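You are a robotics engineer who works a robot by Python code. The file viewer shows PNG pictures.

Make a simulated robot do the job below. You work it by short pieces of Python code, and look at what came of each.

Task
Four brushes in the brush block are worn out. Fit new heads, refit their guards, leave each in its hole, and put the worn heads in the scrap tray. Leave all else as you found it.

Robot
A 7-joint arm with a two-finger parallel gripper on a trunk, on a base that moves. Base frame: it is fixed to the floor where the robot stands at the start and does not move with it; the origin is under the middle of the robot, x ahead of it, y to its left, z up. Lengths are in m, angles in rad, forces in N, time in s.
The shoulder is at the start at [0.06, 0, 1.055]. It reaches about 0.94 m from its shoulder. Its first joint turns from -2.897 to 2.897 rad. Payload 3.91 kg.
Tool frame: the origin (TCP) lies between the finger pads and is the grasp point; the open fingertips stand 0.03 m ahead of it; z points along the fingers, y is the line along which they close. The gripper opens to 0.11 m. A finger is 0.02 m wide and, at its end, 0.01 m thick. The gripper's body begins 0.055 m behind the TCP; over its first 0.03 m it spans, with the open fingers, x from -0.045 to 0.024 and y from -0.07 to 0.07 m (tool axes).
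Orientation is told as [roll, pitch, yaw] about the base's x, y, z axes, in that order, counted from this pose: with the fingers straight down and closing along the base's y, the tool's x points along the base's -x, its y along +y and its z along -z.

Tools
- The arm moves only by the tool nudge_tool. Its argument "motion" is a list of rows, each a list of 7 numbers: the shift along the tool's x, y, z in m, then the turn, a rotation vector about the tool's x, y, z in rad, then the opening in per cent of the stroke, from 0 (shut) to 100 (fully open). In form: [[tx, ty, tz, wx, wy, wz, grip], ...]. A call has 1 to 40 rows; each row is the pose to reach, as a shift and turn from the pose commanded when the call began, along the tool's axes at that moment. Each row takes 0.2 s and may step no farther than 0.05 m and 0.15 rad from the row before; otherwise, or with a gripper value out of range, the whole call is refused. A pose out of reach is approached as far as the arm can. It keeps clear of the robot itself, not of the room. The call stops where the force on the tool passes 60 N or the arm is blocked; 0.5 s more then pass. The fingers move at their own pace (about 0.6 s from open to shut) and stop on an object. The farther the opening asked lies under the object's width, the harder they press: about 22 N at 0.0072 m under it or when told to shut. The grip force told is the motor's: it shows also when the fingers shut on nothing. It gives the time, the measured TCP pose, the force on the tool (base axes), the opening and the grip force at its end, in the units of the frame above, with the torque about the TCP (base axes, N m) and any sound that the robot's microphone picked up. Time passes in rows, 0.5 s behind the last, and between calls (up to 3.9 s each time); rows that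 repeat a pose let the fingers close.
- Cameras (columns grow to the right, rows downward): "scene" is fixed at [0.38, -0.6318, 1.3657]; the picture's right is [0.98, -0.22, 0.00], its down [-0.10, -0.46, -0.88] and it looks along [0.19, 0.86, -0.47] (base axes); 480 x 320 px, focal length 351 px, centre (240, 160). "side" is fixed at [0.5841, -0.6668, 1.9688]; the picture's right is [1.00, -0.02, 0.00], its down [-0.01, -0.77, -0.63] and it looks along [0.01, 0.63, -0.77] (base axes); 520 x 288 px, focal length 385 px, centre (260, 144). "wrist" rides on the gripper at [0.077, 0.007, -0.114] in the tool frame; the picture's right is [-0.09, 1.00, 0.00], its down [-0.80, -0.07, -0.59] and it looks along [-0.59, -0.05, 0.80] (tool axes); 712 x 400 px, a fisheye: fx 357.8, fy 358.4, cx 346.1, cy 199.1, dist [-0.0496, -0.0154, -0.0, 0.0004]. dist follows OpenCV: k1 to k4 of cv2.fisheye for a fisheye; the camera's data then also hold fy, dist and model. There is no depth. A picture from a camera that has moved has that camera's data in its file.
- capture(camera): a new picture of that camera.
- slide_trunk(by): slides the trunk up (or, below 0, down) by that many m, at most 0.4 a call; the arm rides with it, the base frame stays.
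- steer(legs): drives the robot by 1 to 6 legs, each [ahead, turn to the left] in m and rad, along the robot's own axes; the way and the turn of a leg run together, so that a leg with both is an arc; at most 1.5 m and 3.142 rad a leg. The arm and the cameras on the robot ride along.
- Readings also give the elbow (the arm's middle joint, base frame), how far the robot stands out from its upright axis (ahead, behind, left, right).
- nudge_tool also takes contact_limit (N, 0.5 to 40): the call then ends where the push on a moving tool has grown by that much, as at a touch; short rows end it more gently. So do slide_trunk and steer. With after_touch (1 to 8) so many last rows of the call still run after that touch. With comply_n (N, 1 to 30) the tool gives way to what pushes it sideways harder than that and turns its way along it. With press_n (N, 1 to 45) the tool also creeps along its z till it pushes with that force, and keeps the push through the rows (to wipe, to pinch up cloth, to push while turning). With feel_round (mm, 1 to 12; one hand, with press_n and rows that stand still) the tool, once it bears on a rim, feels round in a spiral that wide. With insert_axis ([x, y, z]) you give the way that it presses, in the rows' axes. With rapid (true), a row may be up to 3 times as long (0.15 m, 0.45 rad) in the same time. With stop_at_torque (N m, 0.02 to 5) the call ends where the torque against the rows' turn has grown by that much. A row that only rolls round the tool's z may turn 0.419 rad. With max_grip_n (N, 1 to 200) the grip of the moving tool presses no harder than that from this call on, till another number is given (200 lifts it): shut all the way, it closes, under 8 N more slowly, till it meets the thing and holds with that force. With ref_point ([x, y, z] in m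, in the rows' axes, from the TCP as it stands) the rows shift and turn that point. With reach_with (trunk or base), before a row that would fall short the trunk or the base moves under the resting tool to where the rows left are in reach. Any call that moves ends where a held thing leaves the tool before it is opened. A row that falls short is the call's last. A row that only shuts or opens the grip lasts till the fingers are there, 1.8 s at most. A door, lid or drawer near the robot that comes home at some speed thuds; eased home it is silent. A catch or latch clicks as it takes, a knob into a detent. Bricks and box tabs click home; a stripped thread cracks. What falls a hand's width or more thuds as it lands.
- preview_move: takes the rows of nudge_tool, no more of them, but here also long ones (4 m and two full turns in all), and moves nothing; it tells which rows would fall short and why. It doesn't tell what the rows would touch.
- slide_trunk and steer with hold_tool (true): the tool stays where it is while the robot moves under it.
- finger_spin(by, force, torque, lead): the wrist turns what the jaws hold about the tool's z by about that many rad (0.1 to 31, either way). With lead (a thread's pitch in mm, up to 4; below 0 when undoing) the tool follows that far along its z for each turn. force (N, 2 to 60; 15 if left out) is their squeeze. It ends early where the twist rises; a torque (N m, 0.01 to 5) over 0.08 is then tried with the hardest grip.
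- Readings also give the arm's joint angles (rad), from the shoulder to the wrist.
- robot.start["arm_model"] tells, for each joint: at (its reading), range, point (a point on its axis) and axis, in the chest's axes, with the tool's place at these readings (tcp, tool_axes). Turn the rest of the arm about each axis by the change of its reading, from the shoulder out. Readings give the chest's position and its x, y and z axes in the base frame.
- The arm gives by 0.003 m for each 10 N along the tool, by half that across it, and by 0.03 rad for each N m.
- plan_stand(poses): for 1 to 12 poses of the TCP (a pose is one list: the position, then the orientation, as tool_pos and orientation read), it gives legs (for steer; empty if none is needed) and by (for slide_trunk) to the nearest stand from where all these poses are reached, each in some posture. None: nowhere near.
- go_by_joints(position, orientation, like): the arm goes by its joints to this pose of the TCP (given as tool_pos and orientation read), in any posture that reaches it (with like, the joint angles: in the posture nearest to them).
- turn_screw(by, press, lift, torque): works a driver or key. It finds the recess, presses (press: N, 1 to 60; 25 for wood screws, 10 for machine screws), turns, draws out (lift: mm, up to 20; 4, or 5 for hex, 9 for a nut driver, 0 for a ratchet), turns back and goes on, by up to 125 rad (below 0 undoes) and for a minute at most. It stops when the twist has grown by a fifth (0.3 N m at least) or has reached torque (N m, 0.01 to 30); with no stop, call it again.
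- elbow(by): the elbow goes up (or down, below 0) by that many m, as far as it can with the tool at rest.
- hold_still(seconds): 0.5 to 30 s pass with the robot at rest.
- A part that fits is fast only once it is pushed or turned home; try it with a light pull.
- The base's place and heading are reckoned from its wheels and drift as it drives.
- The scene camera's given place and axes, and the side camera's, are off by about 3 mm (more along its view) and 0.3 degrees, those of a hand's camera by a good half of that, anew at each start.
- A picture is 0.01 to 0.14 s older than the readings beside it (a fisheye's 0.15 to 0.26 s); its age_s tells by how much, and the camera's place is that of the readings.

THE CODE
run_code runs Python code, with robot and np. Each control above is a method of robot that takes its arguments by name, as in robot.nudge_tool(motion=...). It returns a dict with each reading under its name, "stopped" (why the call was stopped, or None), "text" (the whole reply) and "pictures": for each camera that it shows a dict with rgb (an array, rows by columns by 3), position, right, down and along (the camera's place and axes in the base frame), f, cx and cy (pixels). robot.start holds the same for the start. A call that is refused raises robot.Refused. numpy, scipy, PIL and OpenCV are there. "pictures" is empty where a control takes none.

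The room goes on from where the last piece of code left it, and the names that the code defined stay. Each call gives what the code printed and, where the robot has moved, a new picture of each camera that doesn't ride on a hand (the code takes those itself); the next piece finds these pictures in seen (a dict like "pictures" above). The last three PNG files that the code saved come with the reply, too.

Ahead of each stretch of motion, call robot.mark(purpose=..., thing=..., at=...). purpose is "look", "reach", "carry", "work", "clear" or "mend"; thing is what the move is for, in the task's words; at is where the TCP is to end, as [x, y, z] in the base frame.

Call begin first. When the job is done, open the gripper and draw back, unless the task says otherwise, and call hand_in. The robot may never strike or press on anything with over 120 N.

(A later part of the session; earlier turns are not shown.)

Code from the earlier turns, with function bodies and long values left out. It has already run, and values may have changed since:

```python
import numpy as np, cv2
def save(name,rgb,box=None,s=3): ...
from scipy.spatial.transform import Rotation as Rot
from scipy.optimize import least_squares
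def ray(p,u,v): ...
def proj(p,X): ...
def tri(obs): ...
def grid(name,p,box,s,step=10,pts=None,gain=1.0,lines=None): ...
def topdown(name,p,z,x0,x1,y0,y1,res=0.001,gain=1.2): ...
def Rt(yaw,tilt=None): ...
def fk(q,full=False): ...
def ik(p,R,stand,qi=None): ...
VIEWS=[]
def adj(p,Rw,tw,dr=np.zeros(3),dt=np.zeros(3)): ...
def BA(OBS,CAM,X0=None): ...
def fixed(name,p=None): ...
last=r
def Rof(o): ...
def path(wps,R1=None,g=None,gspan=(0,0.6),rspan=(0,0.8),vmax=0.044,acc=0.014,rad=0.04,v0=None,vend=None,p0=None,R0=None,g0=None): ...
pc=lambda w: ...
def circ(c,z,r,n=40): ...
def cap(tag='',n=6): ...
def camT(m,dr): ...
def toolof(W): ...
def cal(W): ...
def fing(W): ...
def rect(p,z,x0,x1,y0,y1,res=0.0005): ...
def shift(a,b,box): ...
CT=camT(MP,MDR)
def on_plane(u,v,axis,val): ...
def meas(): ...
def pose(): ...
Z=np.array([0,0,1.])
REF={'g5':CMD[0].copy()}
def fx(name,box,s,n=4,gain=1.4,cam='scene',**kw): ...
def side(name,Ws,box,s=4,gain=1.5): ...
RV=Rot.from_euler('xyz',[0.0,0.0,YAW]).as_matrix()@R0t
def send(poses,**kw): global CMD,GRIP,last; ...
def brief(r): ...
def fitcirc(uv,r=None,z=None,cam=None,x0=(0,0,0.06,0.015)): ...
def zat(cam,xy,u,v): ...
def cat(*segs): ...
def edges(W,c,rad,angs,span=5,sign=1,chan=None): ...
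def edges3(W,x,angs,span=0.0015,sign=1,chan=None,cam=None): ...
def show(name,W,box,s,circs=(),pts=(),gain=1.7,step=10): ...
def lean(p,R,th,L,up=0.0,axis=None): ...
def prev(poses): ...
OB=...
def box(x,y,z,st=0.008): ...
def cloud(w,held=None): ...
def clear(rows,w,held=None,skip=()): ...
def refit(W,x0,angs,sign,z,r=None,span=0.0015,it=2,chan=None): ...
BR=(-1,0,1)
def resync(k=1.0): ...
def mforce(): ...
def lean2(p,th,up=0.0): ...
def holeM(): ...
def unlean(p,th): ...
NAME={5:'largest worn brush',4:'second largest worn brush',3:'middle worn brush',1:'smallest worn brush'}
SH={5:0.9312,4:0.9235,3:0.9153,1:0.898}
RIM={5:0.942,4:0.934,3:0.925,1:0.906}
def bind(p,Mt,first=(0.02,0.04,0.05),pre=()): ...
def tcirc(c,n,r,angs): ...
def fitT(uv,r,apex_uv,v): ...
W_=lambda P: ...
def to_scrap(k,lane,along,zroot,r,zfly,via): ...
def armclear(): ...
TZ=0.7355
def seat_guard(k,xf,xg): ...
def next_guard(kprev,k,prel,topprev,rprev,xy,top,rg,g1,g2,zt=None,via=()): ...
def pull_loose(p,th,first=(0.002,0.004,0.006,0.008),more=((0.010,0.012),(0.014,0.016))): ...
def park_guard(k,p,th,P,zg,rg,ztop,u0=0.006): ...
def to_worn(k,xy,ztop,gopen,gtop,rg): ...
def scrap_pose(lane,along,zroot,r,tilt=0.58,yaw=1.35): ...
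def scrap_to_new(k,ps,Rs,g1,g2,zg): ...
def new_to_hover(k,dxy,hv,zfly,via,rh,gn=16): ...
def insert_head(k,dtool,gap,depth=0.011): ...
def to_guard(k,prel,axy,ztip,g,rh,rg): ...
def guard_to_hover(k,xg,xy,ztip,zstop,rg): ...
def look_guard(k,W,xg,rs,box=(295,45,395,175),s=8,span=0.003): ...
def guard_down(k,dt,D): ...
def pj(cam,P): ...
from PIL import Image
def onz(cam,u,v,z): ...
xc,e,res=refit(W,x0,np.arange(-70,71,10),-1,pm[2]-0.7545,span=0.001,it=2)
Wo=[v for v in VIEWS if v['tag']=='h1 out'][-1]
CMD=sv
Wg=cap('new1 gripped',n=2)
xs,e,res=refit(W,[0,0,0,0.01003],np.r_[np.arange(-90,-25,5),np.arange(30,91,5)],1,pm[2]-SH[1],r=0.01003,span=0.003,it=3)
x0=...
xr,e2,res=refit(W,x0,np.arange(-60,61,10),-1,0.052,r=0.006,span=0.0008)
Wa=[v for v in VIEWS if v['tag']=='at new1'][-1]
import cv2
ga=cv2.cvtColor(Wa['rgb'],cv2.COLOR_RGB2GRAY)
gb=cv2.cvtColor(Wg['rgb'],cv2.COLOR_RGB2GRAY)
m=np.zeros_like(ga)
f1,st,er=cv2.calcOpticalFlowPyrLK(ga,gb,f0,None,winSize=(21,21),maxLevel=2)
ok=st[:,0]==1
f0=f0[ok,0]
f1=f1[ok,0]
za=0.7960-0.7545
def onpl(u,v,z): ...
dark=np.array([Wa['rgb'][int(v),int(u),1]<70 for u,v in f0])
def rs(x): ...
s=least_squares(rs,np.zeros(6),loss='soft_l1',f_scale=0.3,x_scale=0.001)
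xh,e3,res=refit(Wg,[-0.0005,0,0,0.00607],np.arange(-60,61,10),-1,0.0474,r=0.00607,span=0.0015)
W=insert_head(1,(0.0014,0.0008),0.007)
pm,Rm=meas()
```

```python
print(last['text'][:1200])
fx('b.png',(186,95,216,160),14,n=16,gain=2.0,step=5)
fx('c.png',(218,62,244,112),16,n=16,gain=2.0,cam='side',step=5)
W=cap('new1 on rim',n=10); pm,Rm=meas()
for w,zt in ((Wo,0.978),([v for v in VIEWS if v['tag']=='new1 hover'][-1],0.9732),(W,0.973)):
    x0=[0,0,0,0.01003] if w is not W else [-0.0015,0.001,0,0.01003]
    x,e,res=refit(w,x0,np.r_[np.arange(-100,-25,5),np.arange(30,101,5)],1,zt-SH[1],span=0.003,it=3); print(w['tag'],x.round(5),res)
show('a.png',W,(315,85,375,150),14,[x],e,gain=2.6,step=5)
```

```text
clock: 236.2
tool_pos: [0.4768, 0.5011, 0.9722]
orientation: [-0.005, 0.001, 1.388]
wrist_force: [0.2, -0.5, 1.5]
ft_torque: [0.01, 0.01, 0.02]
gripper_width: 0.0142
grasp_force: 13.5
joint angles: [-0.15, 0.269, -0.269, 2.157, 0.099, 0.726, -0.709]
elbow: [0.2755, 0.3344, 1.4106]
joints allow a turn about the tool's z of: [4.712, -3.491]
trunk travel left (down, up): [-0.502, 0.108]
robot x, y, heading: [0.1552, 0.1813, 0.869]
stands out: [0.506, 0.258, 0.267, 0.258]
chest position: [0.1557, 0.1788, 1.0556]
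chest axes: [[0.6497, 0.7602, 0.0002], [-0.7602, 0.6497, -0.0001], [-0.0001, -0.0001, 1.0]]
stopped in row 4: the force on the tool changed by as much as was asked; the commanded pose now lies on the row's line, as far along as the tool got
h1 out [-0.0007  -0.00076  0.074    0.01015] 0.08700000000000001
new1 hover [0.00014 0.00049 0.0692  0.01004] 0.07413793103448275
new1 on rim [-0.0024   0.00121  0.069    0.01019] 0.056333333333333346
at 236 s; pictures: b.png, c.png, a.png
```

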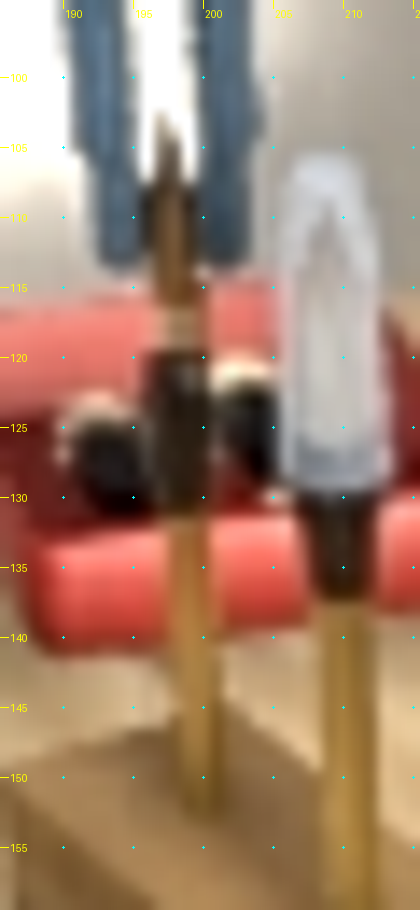

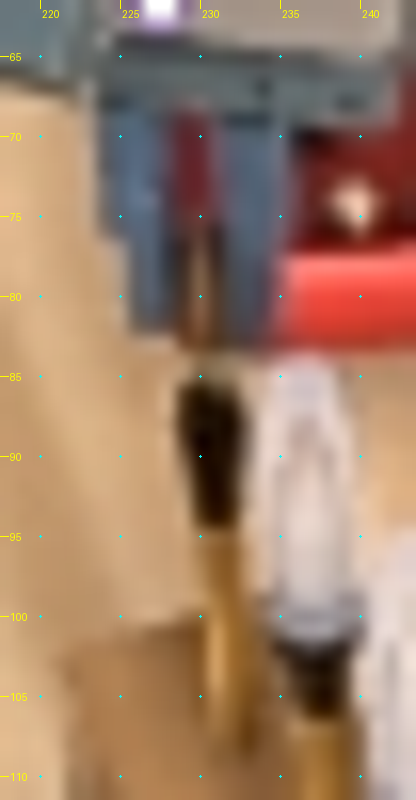

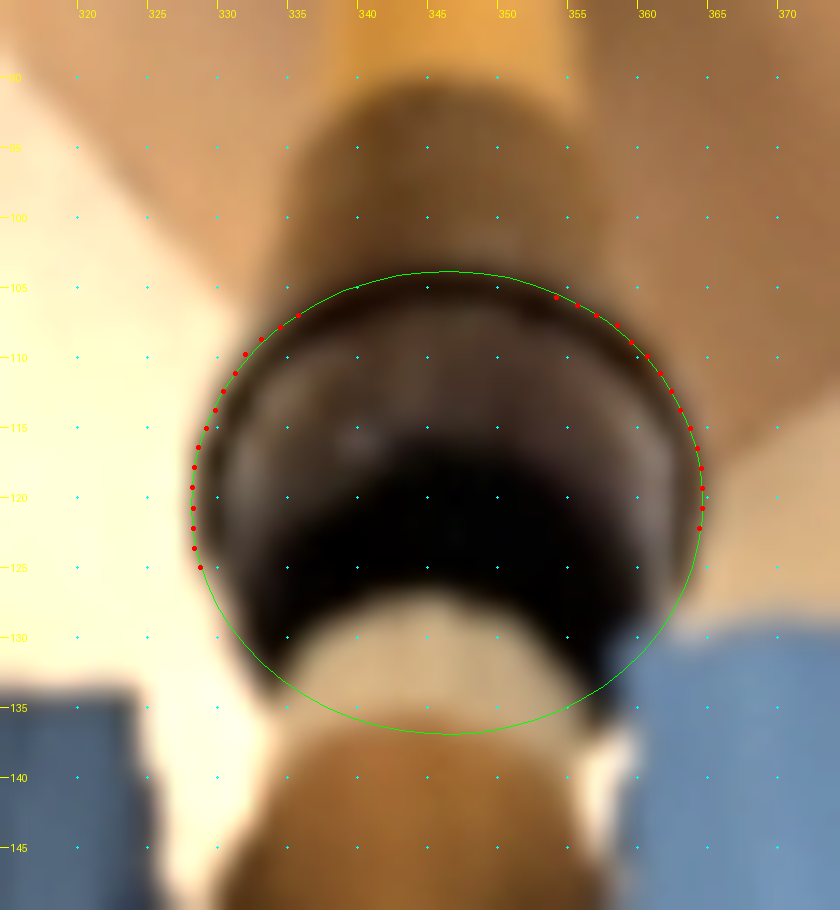

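```python
Wh=[v for v in VIEWS if v['tag']=='new1 hover'][-1]
zr=0.0565
x0,res=fitcirc([(334.3,135),(336.5,130.5),(340,127.7),(344.5,126.5),(349,127.7),(353,131),(355.5,136)],z=zr,r=0.0061)
xr,e2,res=refit(W,x0,np.arange(-70,71,10),-1,zr,r=0.0061,span=0.0008); print('root now',xr.round(5),res)
xrf,_,res=refit(W,xr,np.arange(-70,71,10),-1,zr,span=0.0008); print('root now free r',xrf.round(5),res)
xrh,_,res=refit(Wh,[-0.0036,-0.0005,0,0.0061],np.arange(-60,61,10),-1,zr,r=0.0061,span=0.0008); print('root hover',xrh.round(5),res)
xb,res=fitcirc([(332.3,125),(334,121.5),(338,118),(342,116.5),(346,116),(351,117),(356,120),(359,124)],z=zr); print('black ring',xb.round(5),res)
# hover: head axis taken as vertical through the root
xa=xrh[0]; print('collar top',on_plane(343.3,133.5,0,xa+0.0061).round(4),'tip',on_plane(344.3,205,0,xa).round(4))
zt_=on_plane(344.3,205,0,xa)[2]; th_=on_plane(344.3,205,2,zt_); tn=on_plane(342.5,198,2,zt_); print('tip hover',th_.round(4),'tip now',tn.round(4))
dnow=np.array([xr[0],xr[1],zr])-tn; dh=np.array([xrh[0],xrh[1],zr])-th_; print('axis now',(dnow/dnow[2]).round(3),'hover',(dh/dh[2]).round(3))
Wa_=Wa; print('at new1: tip z-collar z',on_plane(342,205.5,0,xc[0])[2]-on_plane(343,131,0,xc[0]+0.0061)[2], 'hover',zt_-on_plane(343.3,133.5,0,xa+0.0061)[2])
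show('a.png',W,(315,90,375,150),14,[x,xr,[x[0],x[1],zr,0.0064],[x[0],x[1],zr,0.0078]],e2,gain=2.6,step=5)
```

```text
root now [0.00221 0.00246 0.0565  0.0061 ] 0.2630769230769231
root now free r [0.0027  0.00179 0.0565  0.00534] 0.48933333333333334
root hover [-0.00376 -0.0005   0.0565   0.0061 ] 0.052307692307692305
black ring [-0.00161  0.00087  0.0565   0.00746] [-0.05  0.04  0.04 -0.01  0.01 -0.04 -0.02  0.04]
collar top [ 0.0023 -0.      0.043 ] tip [-0.0038  0.     -0.0062]
tip hover [-0.0038  0.     -0.0062] tip now [-0.0004 -0.0003 -0.0062]
axis now [0.042 0.045 1.   ] hover [ 0.    -0.009  1.   ]
at new1: tip z-collar z -0.047610874233478054 hover -0.04927627898701177
at 236 s; pictures: a.png
```

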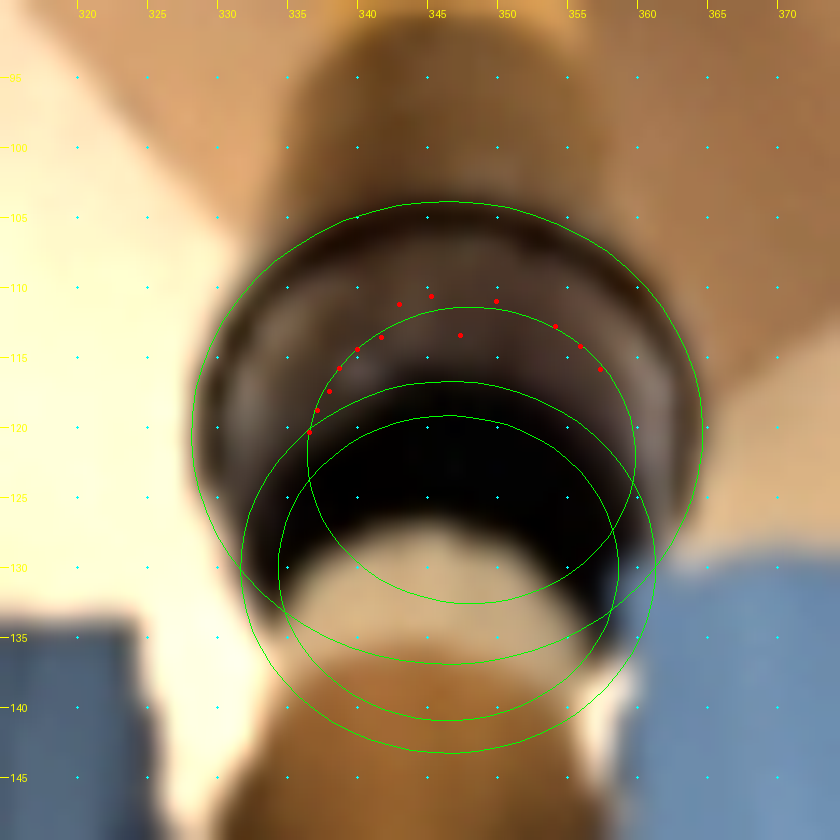

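```python
x0,res=fitcirc([(334.3,135),(336.5,130.5),(340,127.7),(344.5,126.5),(349,127.7),(353,131),(355.5,136)],z=zr,r=0.0061,x0=(-0.006,0,zr,0.0061)); print(x0.round(5),res)
xr,e2,res=refit(W,x0,np.arange(-70,71,10),-1,zr,r=0.0061,span=0.0008); print('root now',xr.round(5),res)
dnow=np.array([xr[0],xr[1],zr])-tn; print('axis now',(dnow/dnow[2]).round(3))
show('a.png',W,(315,90,375,210),8,[x,xr,[x[0],x[1],zr,0.0064],[x[0],x[1],zr,0.0078]],e2,gain=2.2,step=5)
```

```text
[-0.00652 -0.00013  0.0565   0.0061 ] [-0.43 -0.18  0.11  0.31  0.05 -0.3  -0.29]
root now [-6.67e-03  1.00e-05  5.65e-02  6.10e-03] 0.11142857142857145
axis now [-0.1    0.006  1.   ]
at 236 s; pictures: a.png
```

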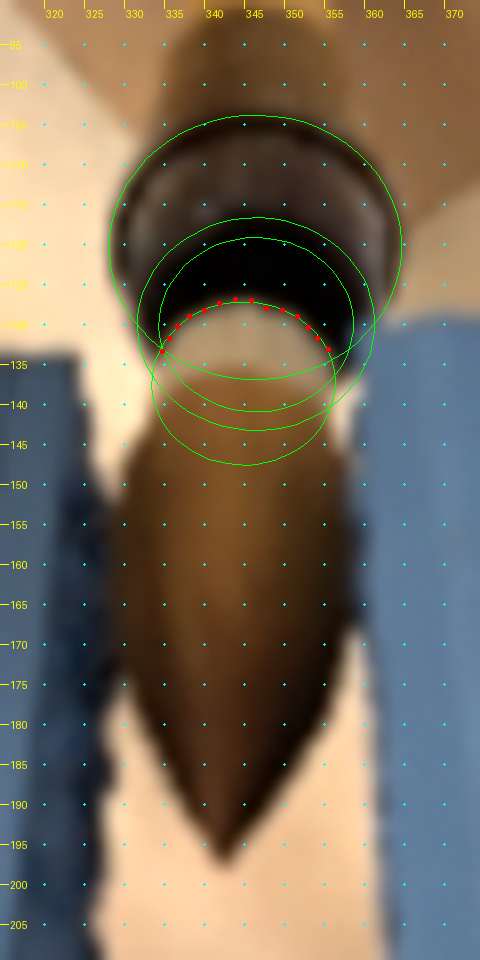

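```python
RIM[1]=0.9165
p0=CMD[0].copy(); rootT=np.array([xr[0],xr[1],zr])
R1=RV@Rot.from_rotvec([0,0.095,0]).as_matrix()
tgt=p0+RV@np.array([x[0],x[1],zr-0.003]); p1=tgt-R1@rootT
robot.mark(purpose='mend',thing=NAME[1]+': new head',at=list(p1))
Rh=RV@Rot.from_rotvec([0,0.05,0]).as_matrix()
send([(p0+Z*0.003,RV,0),((p0+Z*0.003+p1)/2+Z*0.0005,Rh,0),(p1,R1,0)])
W=cap('new1 hover2',n=8); pm,Rm=meas()
print(Rot.from_matrix(RV.T@Rm).as_rotvec().round(4))
show('a.png',W,(315,90,375,210),8,[xr],[],gain=2.2,step=5)
```

```text
t 237.0 F [0.3, -0.3, -0.4] T [-0.01, 0.03, 0.0] w 0.0142 gf 13.5
    meas [0.4765 0.5012 0.977 ] [-0.0031  0.0928  1.3863] aim [0.4764 0.5013 0.9764] err mm [ 0.  -0.1  0.7]
[0.0029 0.0928 0.0036]
at 237 s; pictures: scene, side, a.png
```

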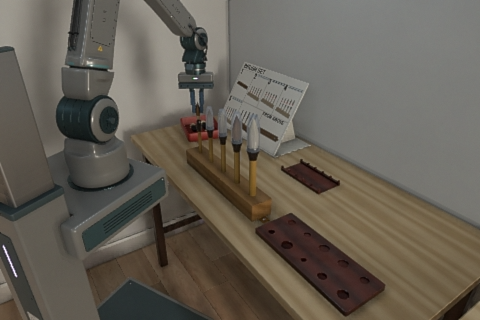

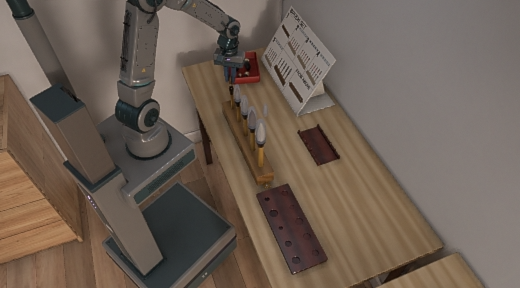

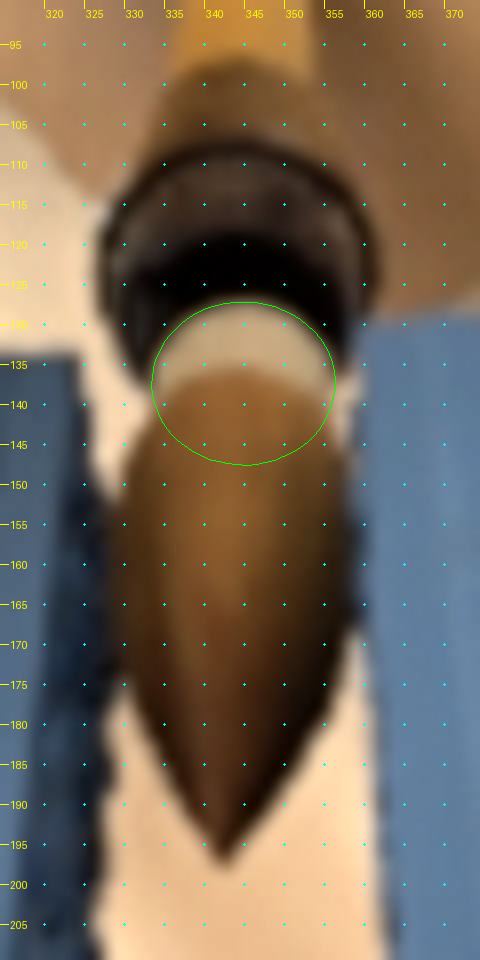

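```python
CT0=CT
def level(Rl):
    c=dict(CT0)
    for k in('position','right','down','along'): c[k]=Rl@np.array(CT0[k])
    return c
Rl=RV.T@Rm; CT=level(Rl)
try:
    rl=Rl@rootT
    x0,res=fitcirc([(326.5,122),(328,116),(332,110.5),(337,107.6),(343,106.7),(350,108),(356,112),(360,117),(361.8,124)],z=pm[2]-SH[1],r=0.0101,x0=(0,0,0.07,0.01)); print(x0.round(5),res)
    xs,e,res=refit(W,x0,np.r_[np.arange(-100,-25,5),np.arange(30,101,5)],1,pm[2]-SH[1],r=0.0101,span=0.001,it=3); print('shoulder',xs.round(5),res)
    xr2,e2,res=refit(W,[rl[0],rl[1],0,0.0061],np.arange(-70,71,10),-1,rl[2],r=0.0061,span=0.0008); print('root',xr2.round(5),res,'pred',rl.round(5))
    xb,res=fitcirc([(329.3,127),(331,123.5),(335,120.2),(339,118.6),(344,118.1),(349,119),(354,122),(357.3,126)],z=pm[2]-RIM[1],r=0.0078,x0=(0,0,0.06,0.0078)); print('ring',xb.round(5),res)
    print('gap',pm[2]-RIM[1]-rl[2])
    show('a.png',W,(315,95,375,155),14,[xs,xr2,[xs[0],xs[1],pm[2]-RIM[1],0.0078],[xs[0],xs[1],pm[2]-RIM[1],0.0064]],np.r_[e,e2],gain=2.4,step=5)
finally:
    CT=CT0
```

```text
[ 0.00119 -0.00079  0.07258  0.0101 ] [-0.22 -0.08  0.18  0.21  0.03 -0.1  -0.27 -0.06  0.18]
shoulder [ 0.00105 -0.00059  0.07258  0.0101 ] 0.06107142857142859
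root [-0.00153 -0.00016  0.05687  0.0061 ] 0.08000000000000002 pred [-0.0014  -0.00017  0.05687]
ring [ 0.00098 -0.00085  0.06008  0.0078 ] [ 0.15  0.21  0.01 -0.11 -0.17 -0.07  0.06  0.3 ]
gap 0.0032055128210305914
at 237 s; pictures: a.png
```

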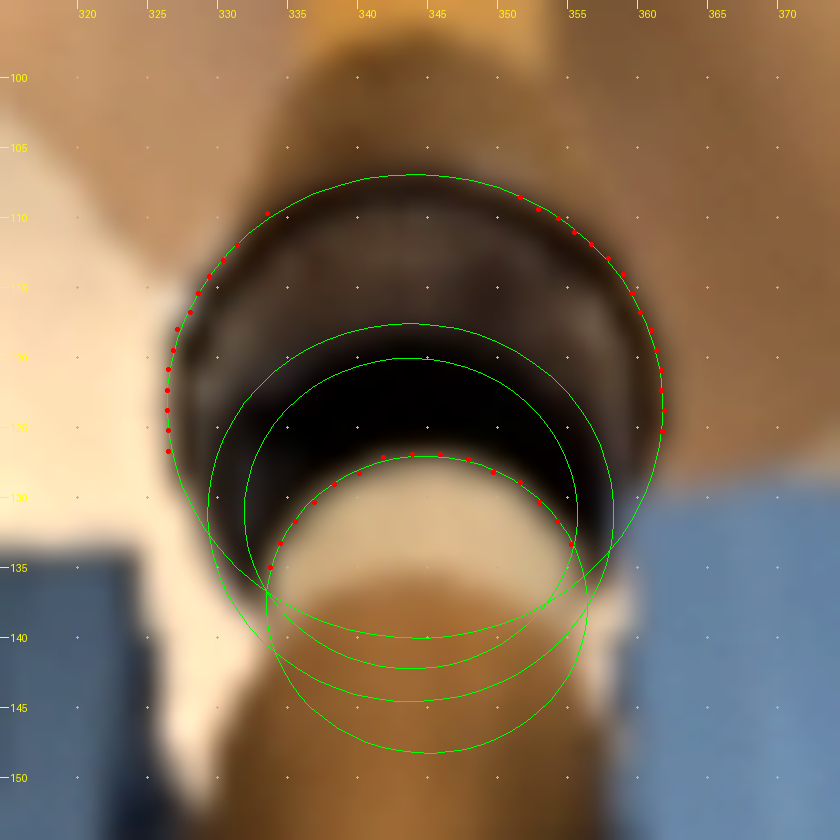

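```python
p0=CMD[0].copy(); p1=p0+RV@np.array([xs[0]-xr2[0],xs[1]-xr2[1],0]); gap=0.0032
robot.mark(purpose='work',thing=NAME[1]+': new head',at=list(p1-Z*(gap+0.012)))
rows=[(p0+(p1-p0)*0.8,R1,0),(p1-Z*0.0005,R1,0)]+[(p1-Z*(gap+d),R1,0) for d in(-0.001,0.001,0.003,0.006,0.009,0.012,0.015,0.018)]
r=send(rows,contact_limit=5); CMD[0][:2]=p1[:2]; tr=p0[2]-CMD[0][2]; print('travel',tr.round(4))
if tr>gap+0.006:
    p2=CMD[0].copy(); dd=(0.002,0.004) if 'snap' in r['text'] else (0.003,0.006,0.006)
    send([(p2-Z*d,R1,0) for d in dd])
W=cap('new1 in',n=6)
show('a.png',W,(305,90,385,225),7,[],[],gain=2.2,step=5)
```

```text
t 239.7 F [0.2, -0.1, 1.4] T [-0.06, -0.01, 0.01] w 0.0141 gf 13.4
    heard: snap | stopped in row 10: the force on the tool changed by as much as was asked; the commanded pose now lies on the row's line, as far along as the tool got
    meas [0.4753 0.4973 0.9588] [-0.004   0.0949  1.386 ] aim [0.4764 0.4987 0.9552] err mm [-1.1 -1.4  3.6]
travel 0.0176
t 240.4 F [-0.4, -0.6, 11.0] T [-0.04, 0.05, 0.02] w 0.0141 gf 13.4
    meas [0.4765 0.4974 0.9585] [-0.0039  0.0931  1.3858] aim [0.4764 0.4987 0.9548] err mm [ 0.1 -1.3  3.8]
at 241 s; pictures: scene, side, a.png
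```

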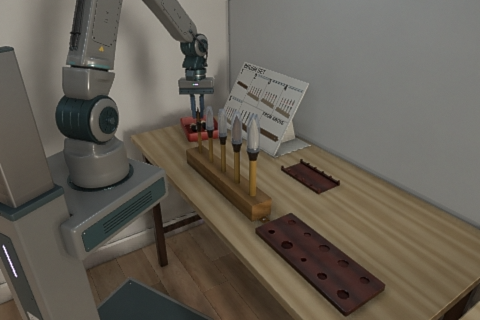

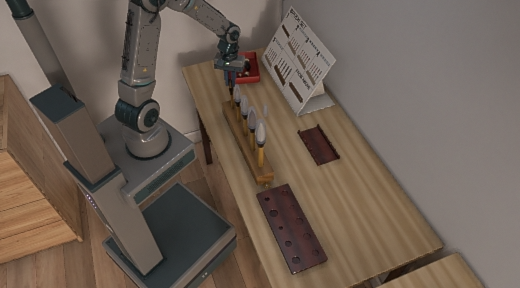

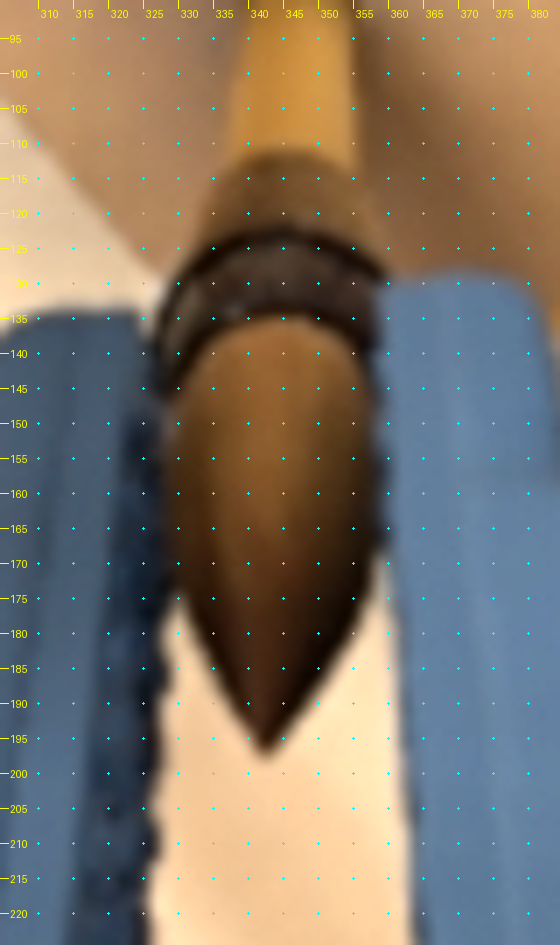

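```python
prel=CMD[0]+Z*0.004; axy=(prel+R1@rootT)[:2]; ztip=0.966; g=32; print(axy)
OB['b1']=[np.array(axy),ztip,0.0072]
gp=REF['park1'].copy()
robot.mark(purpose='reach',thing=NAME[1]+': guard',at=list(gp))
zt=ztip+0.07
rows=[(prel,R1,0),(prel,R1,g)]+path([[*prel[:2],zt],[*gp[:2],zt-0.01],gp],RV,g=g,g0=g,p0=prel,R0=R1,rspan=(0.08,0.4),rad=[0.03,0.09],v0=0.008,vend=0.003,acc=0.012)
c=clear(rows,g*0.0011); print(c); assert all(v[0]>=0.004 for v in c.values())
send(rows); print(armclear())
W=cap('at parked g1'); pm,Rm=meas(); rg=0.0102
xg,e,res=refit(W,[0,0,0,rg],np.arange(-80,81,10),-1,pm[2]-TZ,chan=BR,span=0.004,it=3,r=rg); print('guard',xg.round(5),res)
show('a.png',W,(285,80,405,245),6,[xg],e,gain=1.5)
fx('b.png',(186,95,226,160),13,n=12,gain=1.8,step=5)
```

```text
[0.47661052 0.49995543]
{'b1': (0.01, 0), 'b2': (0.038, 3), 'park': (0.008, 15)}
t 244.2 F [-0.9, -0.5, 1.0] T [0.0, 0.03, 0.02] w 0.0349 gf 0.0
    meas [0.6141 0.5161 0.776 ] [-0.0034  0.0024  1.386 ] aim [0.615  0.515  0.7757] err mm [-0.9  1.1  0.3]
{'b1': 0.118, 'b2': 0.099, 'b3': 0.142, 'b4': 0.202, 'b5': 0.269, 'park': 0.171}
guard [ 0.00182 -0.00251  0.04044  0.0102 ] 0.14076923076923073
at 244 s; pictures: scene, side, a.png, b.png
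```

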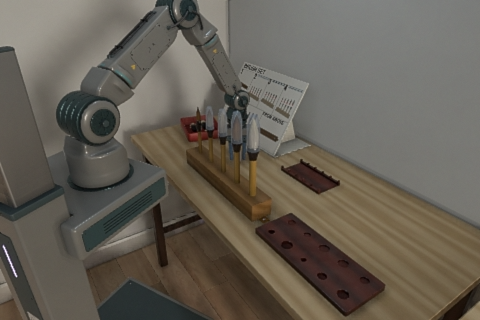

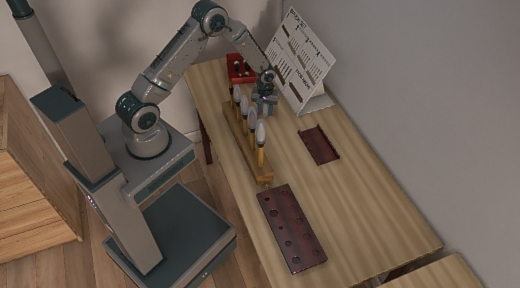

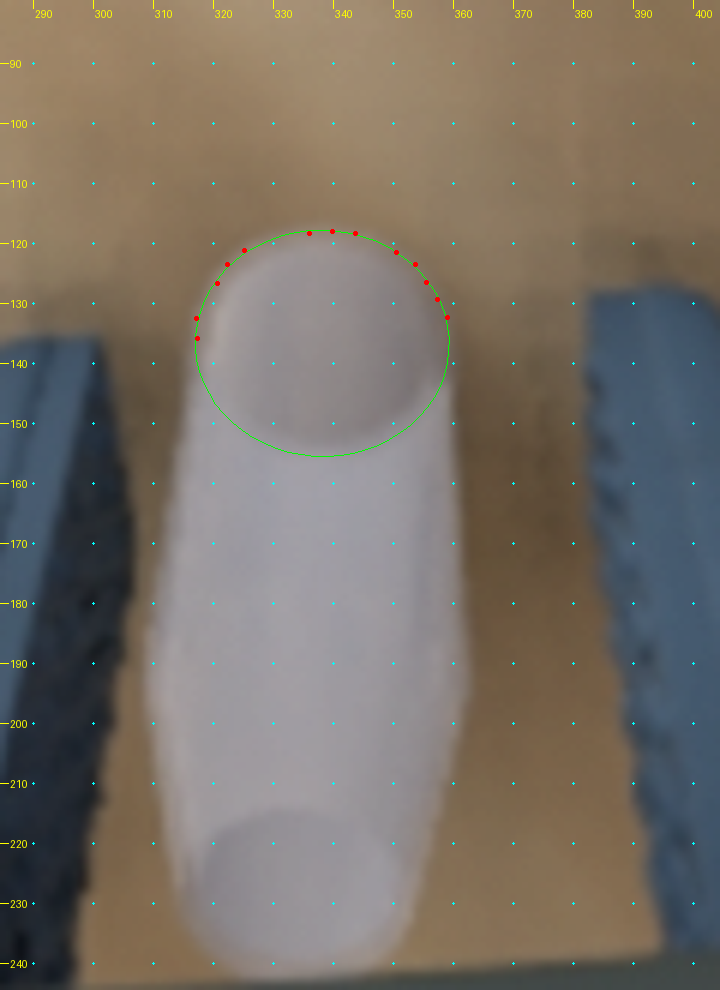

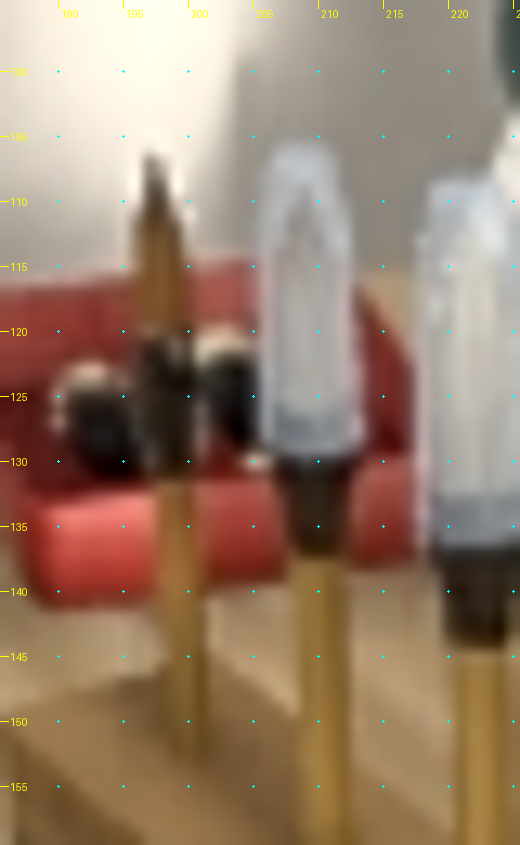

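```python
xg,W=guard_to_hover(1,xg,np.array([0.4772,0.5002]),0.966,0.956,rg)
xf=look_guard(1,W,xg,0.0101,box=(300,60,390,175),s=9)
```

```text
t 244.9 F [-0.6, -0.1, -0.2] T [0.0, 0.01, -0.05] w 0.0198 gf 22.1
    meas [0.6164 0.512  0.7774] [-0.0036  0.0016  1.3863] aim [0.6169 0.5128 0.7757] err mm [-0.6 -0.8  1.6]
in hand [ 0.00028 -0.00026  0.04127  0.0102 ] 0.22705882352941179
14 {'b1': (0.024, 10)}
t 248.1 F [-0.2, -0.6, -0.6] T [0.0, -0.02, 0.04] w 0.0198 gf 22.0
    meas [0.4762 0.5013 1.0002] [-0.0029  0.0027  1.3869] aim [0.477  0.5005 0.9973] err mm [-0.8  0.8  2.9]
shoulder [-0.00152 -0.00133  0.09701  0.0101 ] 0.07875
guard [ 0.00026 -0.00021  0.04127  0.0102 ] 0.1926666666666667 diff [-0.0018 -0.0011  0.0557]
at 248 s; pictures: scene, side, a.png
```

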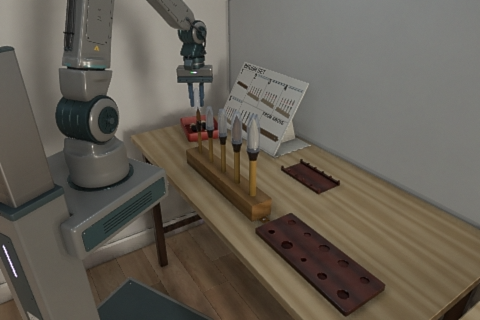

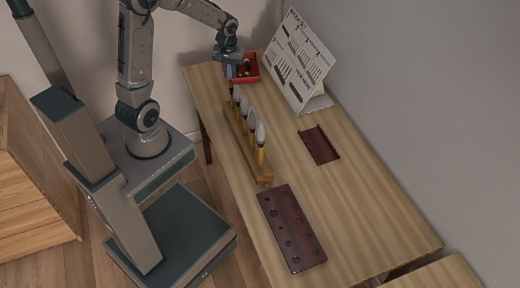

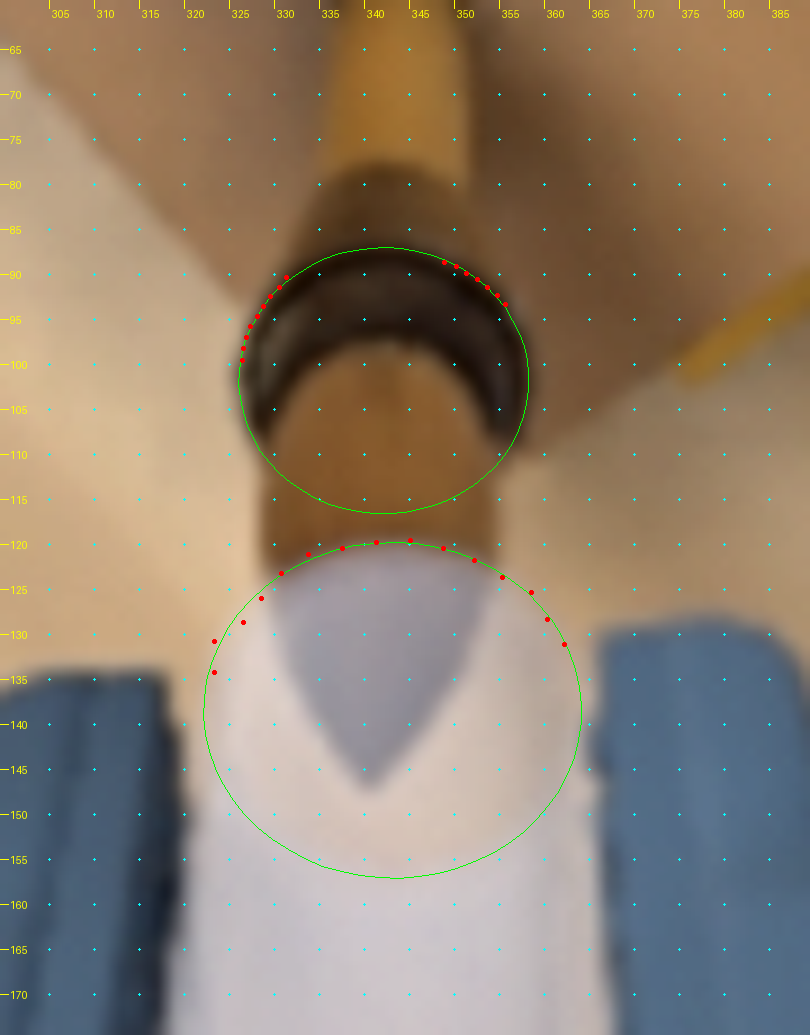

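```python
W=guard_down(1,(-0.0017,-0.0011),0.037)
xf=look_guard(1,W,xg,0.0101,box=(305,80,380,165),s=11,span=0.002)
print(meas()[0])
```

```text
t 249.6 F [0.5, 1.0, 0.6] T [-0.02, 0.01, -0.03] w 0.0198 gf 22.3
    meas [0.4781 0.5018 0.9618] [-0.0051  0.0019  1.3851] aim [0.4784 0.502  0.9603] err mm [-0.3 -0.2  1.6]
shoulder [0.00013 0.00033 0.05769 0.0101 ] 0.06647058823529413
guard [7.700e-04 8.000e-05 4.127e-02 1.020e-02] 0.22466666666666668 diff [-0.0001  0.0006  0.0164]
[0.47822956 0.50186656 0.96169344]
at 250 s; pictures: scene, side, a.png
```

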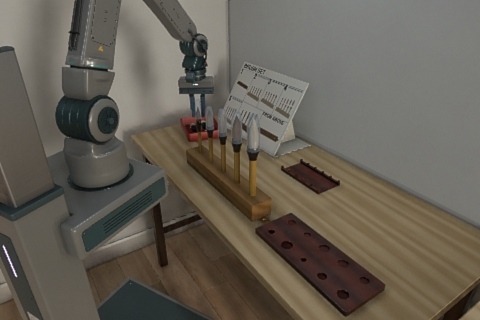

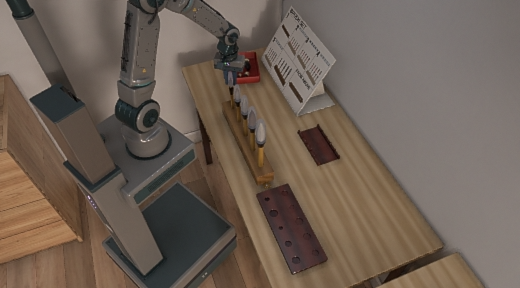

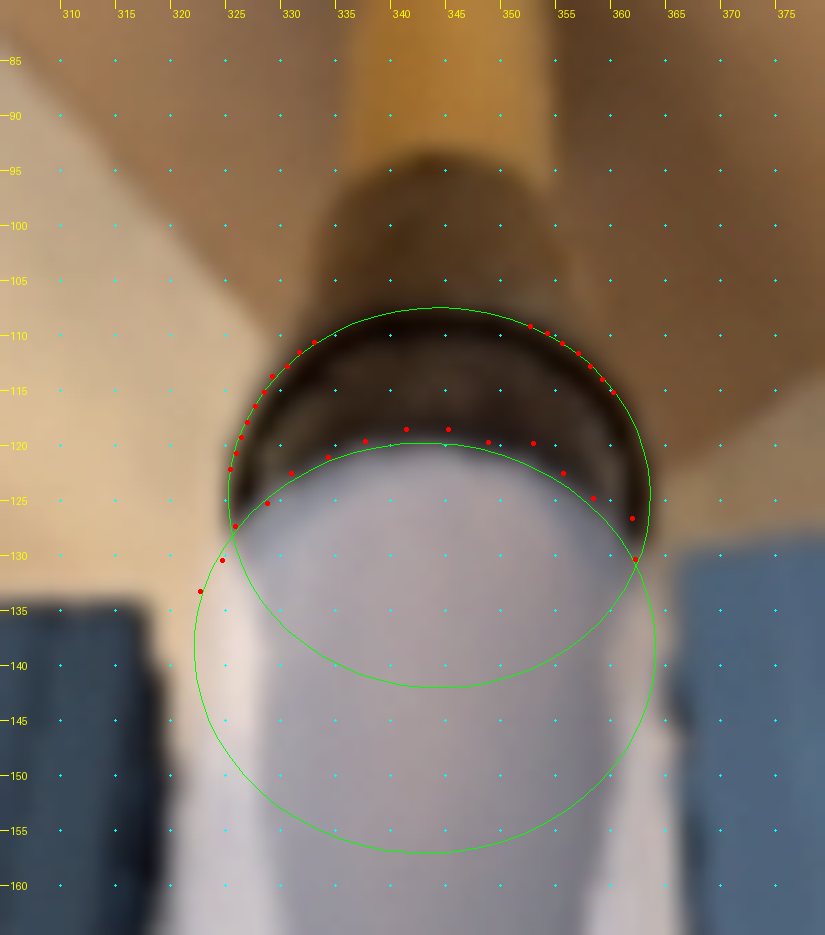

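```python
D=0.0164
p0=CMD[0].copy(); p1=p0+RV@np.array([-0.0001,0.0004,0])
robot.mark(purpose='work',thing=NAME[1]+': guard',at=list(p1-Z*D))
r=send([(p1-Z*x,RV,0) for x in (0.002,0.005,0.009,0.013,0.017,0.021,0.024)],contact_limit=5); CMD[0][:2]=p1[:2]
tr=p0[2]-CMD[0][2]; print('travel',round(tr,4),'expected',round(D,4))
if r['stopped'] and CMD[0][2]<0.9617-D+0.0045:
    p2=CMD[0].copy(); dd=(0.002,0.005) if 'snap' in r['text'] else (0.004,0.007,0.007)
    r=send([(p2-Z*x,RV,0) for x in dd])
W=cap('g1 on',n=4)
show('a.png',W,(295,70,395,230),6,[],[],gain=1.6)
```

```text
t 251.5 F [-0.5, -0.1, 1.4] T [-0.01, 0.07, -0.01] w 0.0198 gf 22.0
    heard: snap | stopped in row 7: the force on the tool changed by as much as was asked; the commanded pose now lies on the row's line, as far along as the tool got
    meas [0.4775 0.503  0.944 ] [-0.0023  0.0026  1.3875] aim [0.478  0.5022 0.9363] err mm [-0.5  0.9  7.7]
travel 0.0163 expected 0.0164
t 252.4 F [0.3, 0.0, 10.9] T [-0.07, -0.01, 0.0] w 0.0198 gf 22.2
    meas [0.4773 0.5017 0.9439] [-0.006   0.0018  1.386 ] aim [0.478  0.5022 0.939 ] err mm [-0.7 -0.4  4.9]
at 252 s; pictures: scene, side, a.png
```

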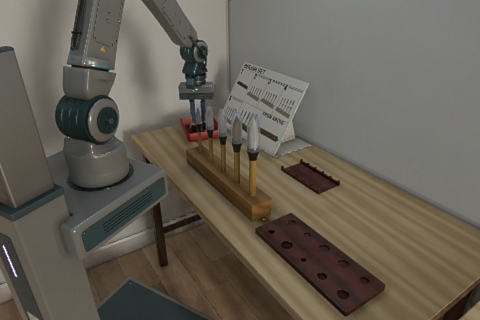

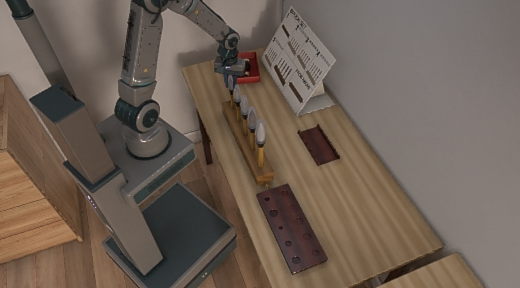

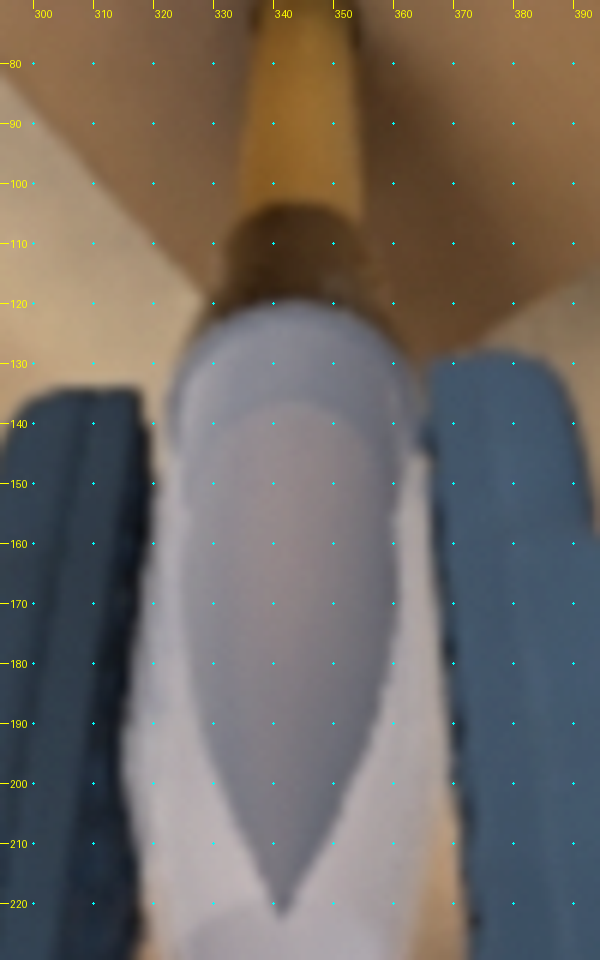

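```python
prel=CMD[0]+Z*0.005; OB['b1']=[prel[:2].copy(),0.978,0.0102]; g=38
end=np.array([0.405,0.505,1.16])
rows=[(prel,RV,0),(prel,RV,g)]+path([[*prel[:2],1.09],end],RV,g=60,g0=g,gspan=(0.5,0),p0=prel,rad=[0.05],v0=0.008,vend=0.006,acc=0.012)
c=clear(rows,g*0.0011); print(len(rows),c); assert all(v[0]>=0.004 for v in c.values())
p0,R0=CMD
pv=robot.preview_move(motion=[[*map(float,R0.T@(q-p0)),0,0,0,float(gg)] for q,R,gg in rows]); print(pv['text'][:400])
robot.mark(purpose='clear',thing=NAME[1]+': guard',at=list(end))
send(rows); print(armclear())
W=cap('final',n=6)
Image.fromarray(np.clip(W['rgb']*1.3,0,255).astype(np.uint8)).resize((1424,800),Image.LANCZOS).save('a.png')
fx('b.png',(172,95,282,228),7,n=12,gain=1.5,step=200)
fx('c.png',(214,42,270,112),13,n=12,gain=1.6,cam='side',step=200)
```

```text
11 {'b1': (0.011, 0), 'b2': (0.031, 0)}
every row is in reach
t 255.1 F [-0.4, 0.1, 0.5] T [0.02, -0.01, 0.01] w 0.066 gf 0.0
    meas [0.4041 0.5048 1.1594] [-8.200e-03 -1.100e-03  1.387e+00] aim [0.405 0.505 1.16 ] err mm [-0.9 -0.2 -0.6]
{'b1': 0.392, 'b2': 0.368, 'b3': 0.355, 'b4': 0.362, 'b5': 0.388}
at 255 s; pictures: scene, side, a.png, b.png, c.png
```

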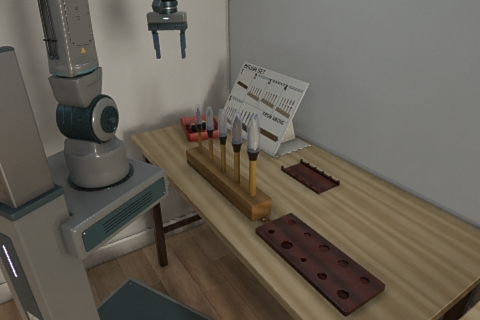

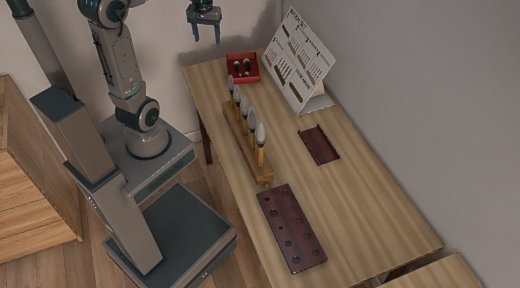

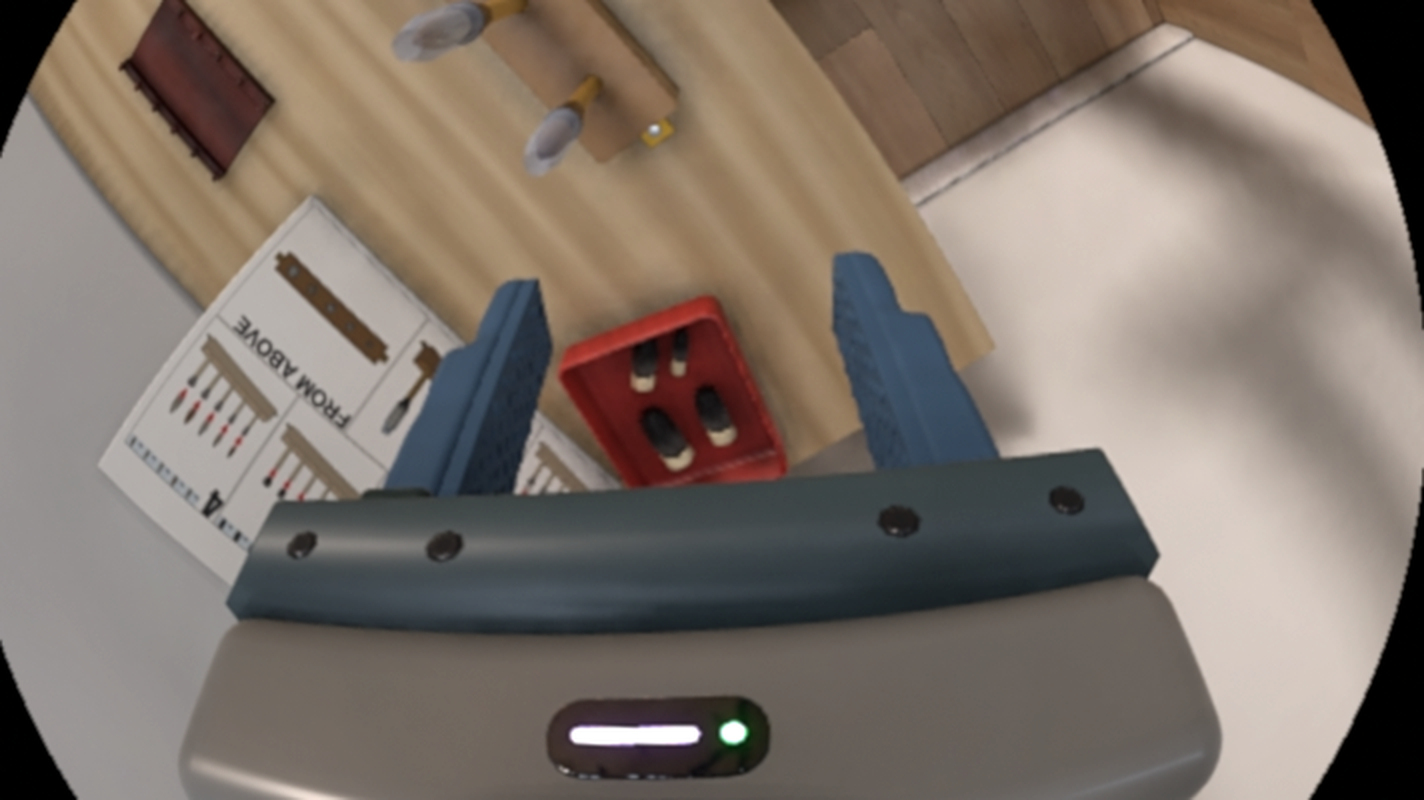

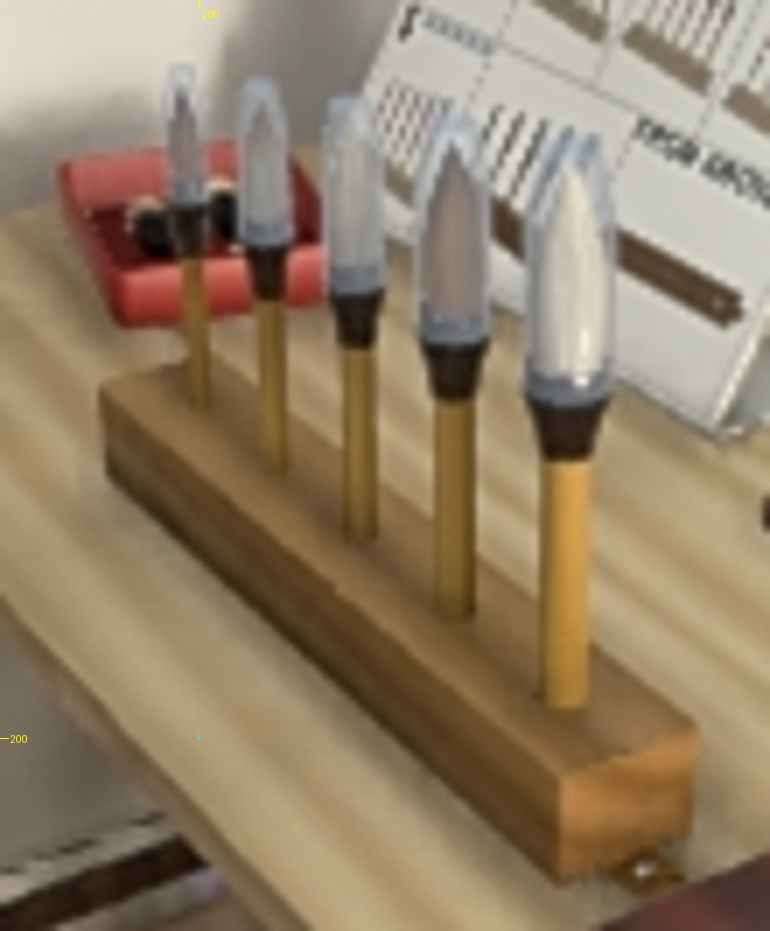

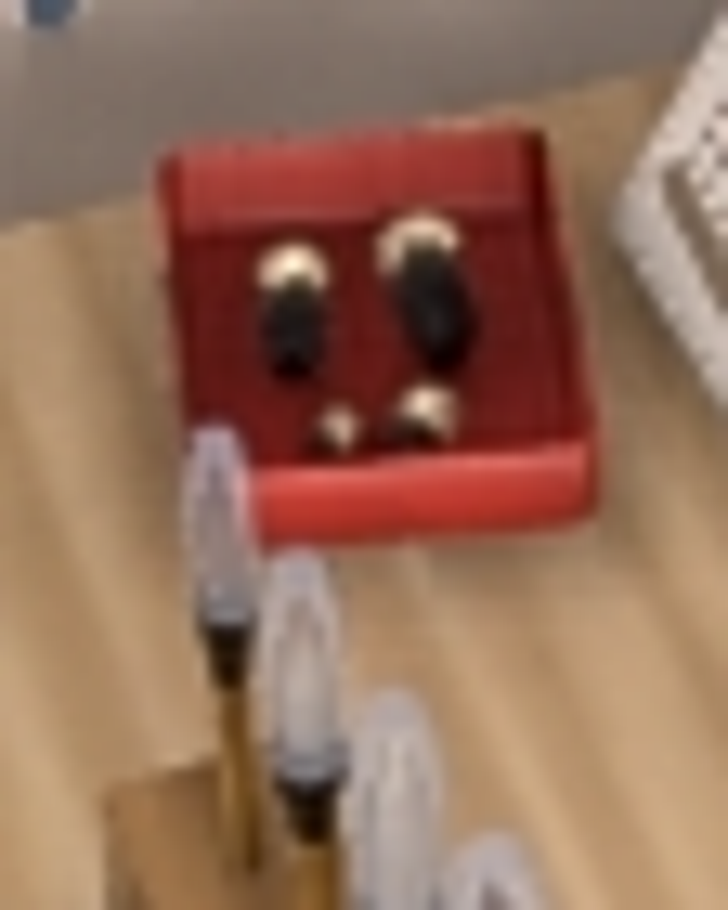

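```python
st=robot.start['pictures']
now={c:np.mean([robot.capture(camera=c)['pictures'][c]['rgb'] for _ in range(6)],0) for c in('scene','side')}
def crop(a,b,s): return np.array(Image.fromarray(np.clip(a[b[1]:b[3],b[0]:b[2]]*1.4,0,255).astype(np.uint8)).resize(((b[2]-b[0])*s,(b[3]-b[1])*s),Image.LANCZOS))
Image.fromarray(np.hstack([crop(st['scene']['rgb'],(172,95,282,228),6),crop(now['scene'],(172,95,282,228),6)])).save('a.png')
Image.fromarray(np.hstack([crop(st['side']['rgb'],(175,0,375,288),3),crop(now['side'],(175,0,375,288),3)])).save('b.png')
```

```text
at 255 s; pictures: a.png, b.png
```

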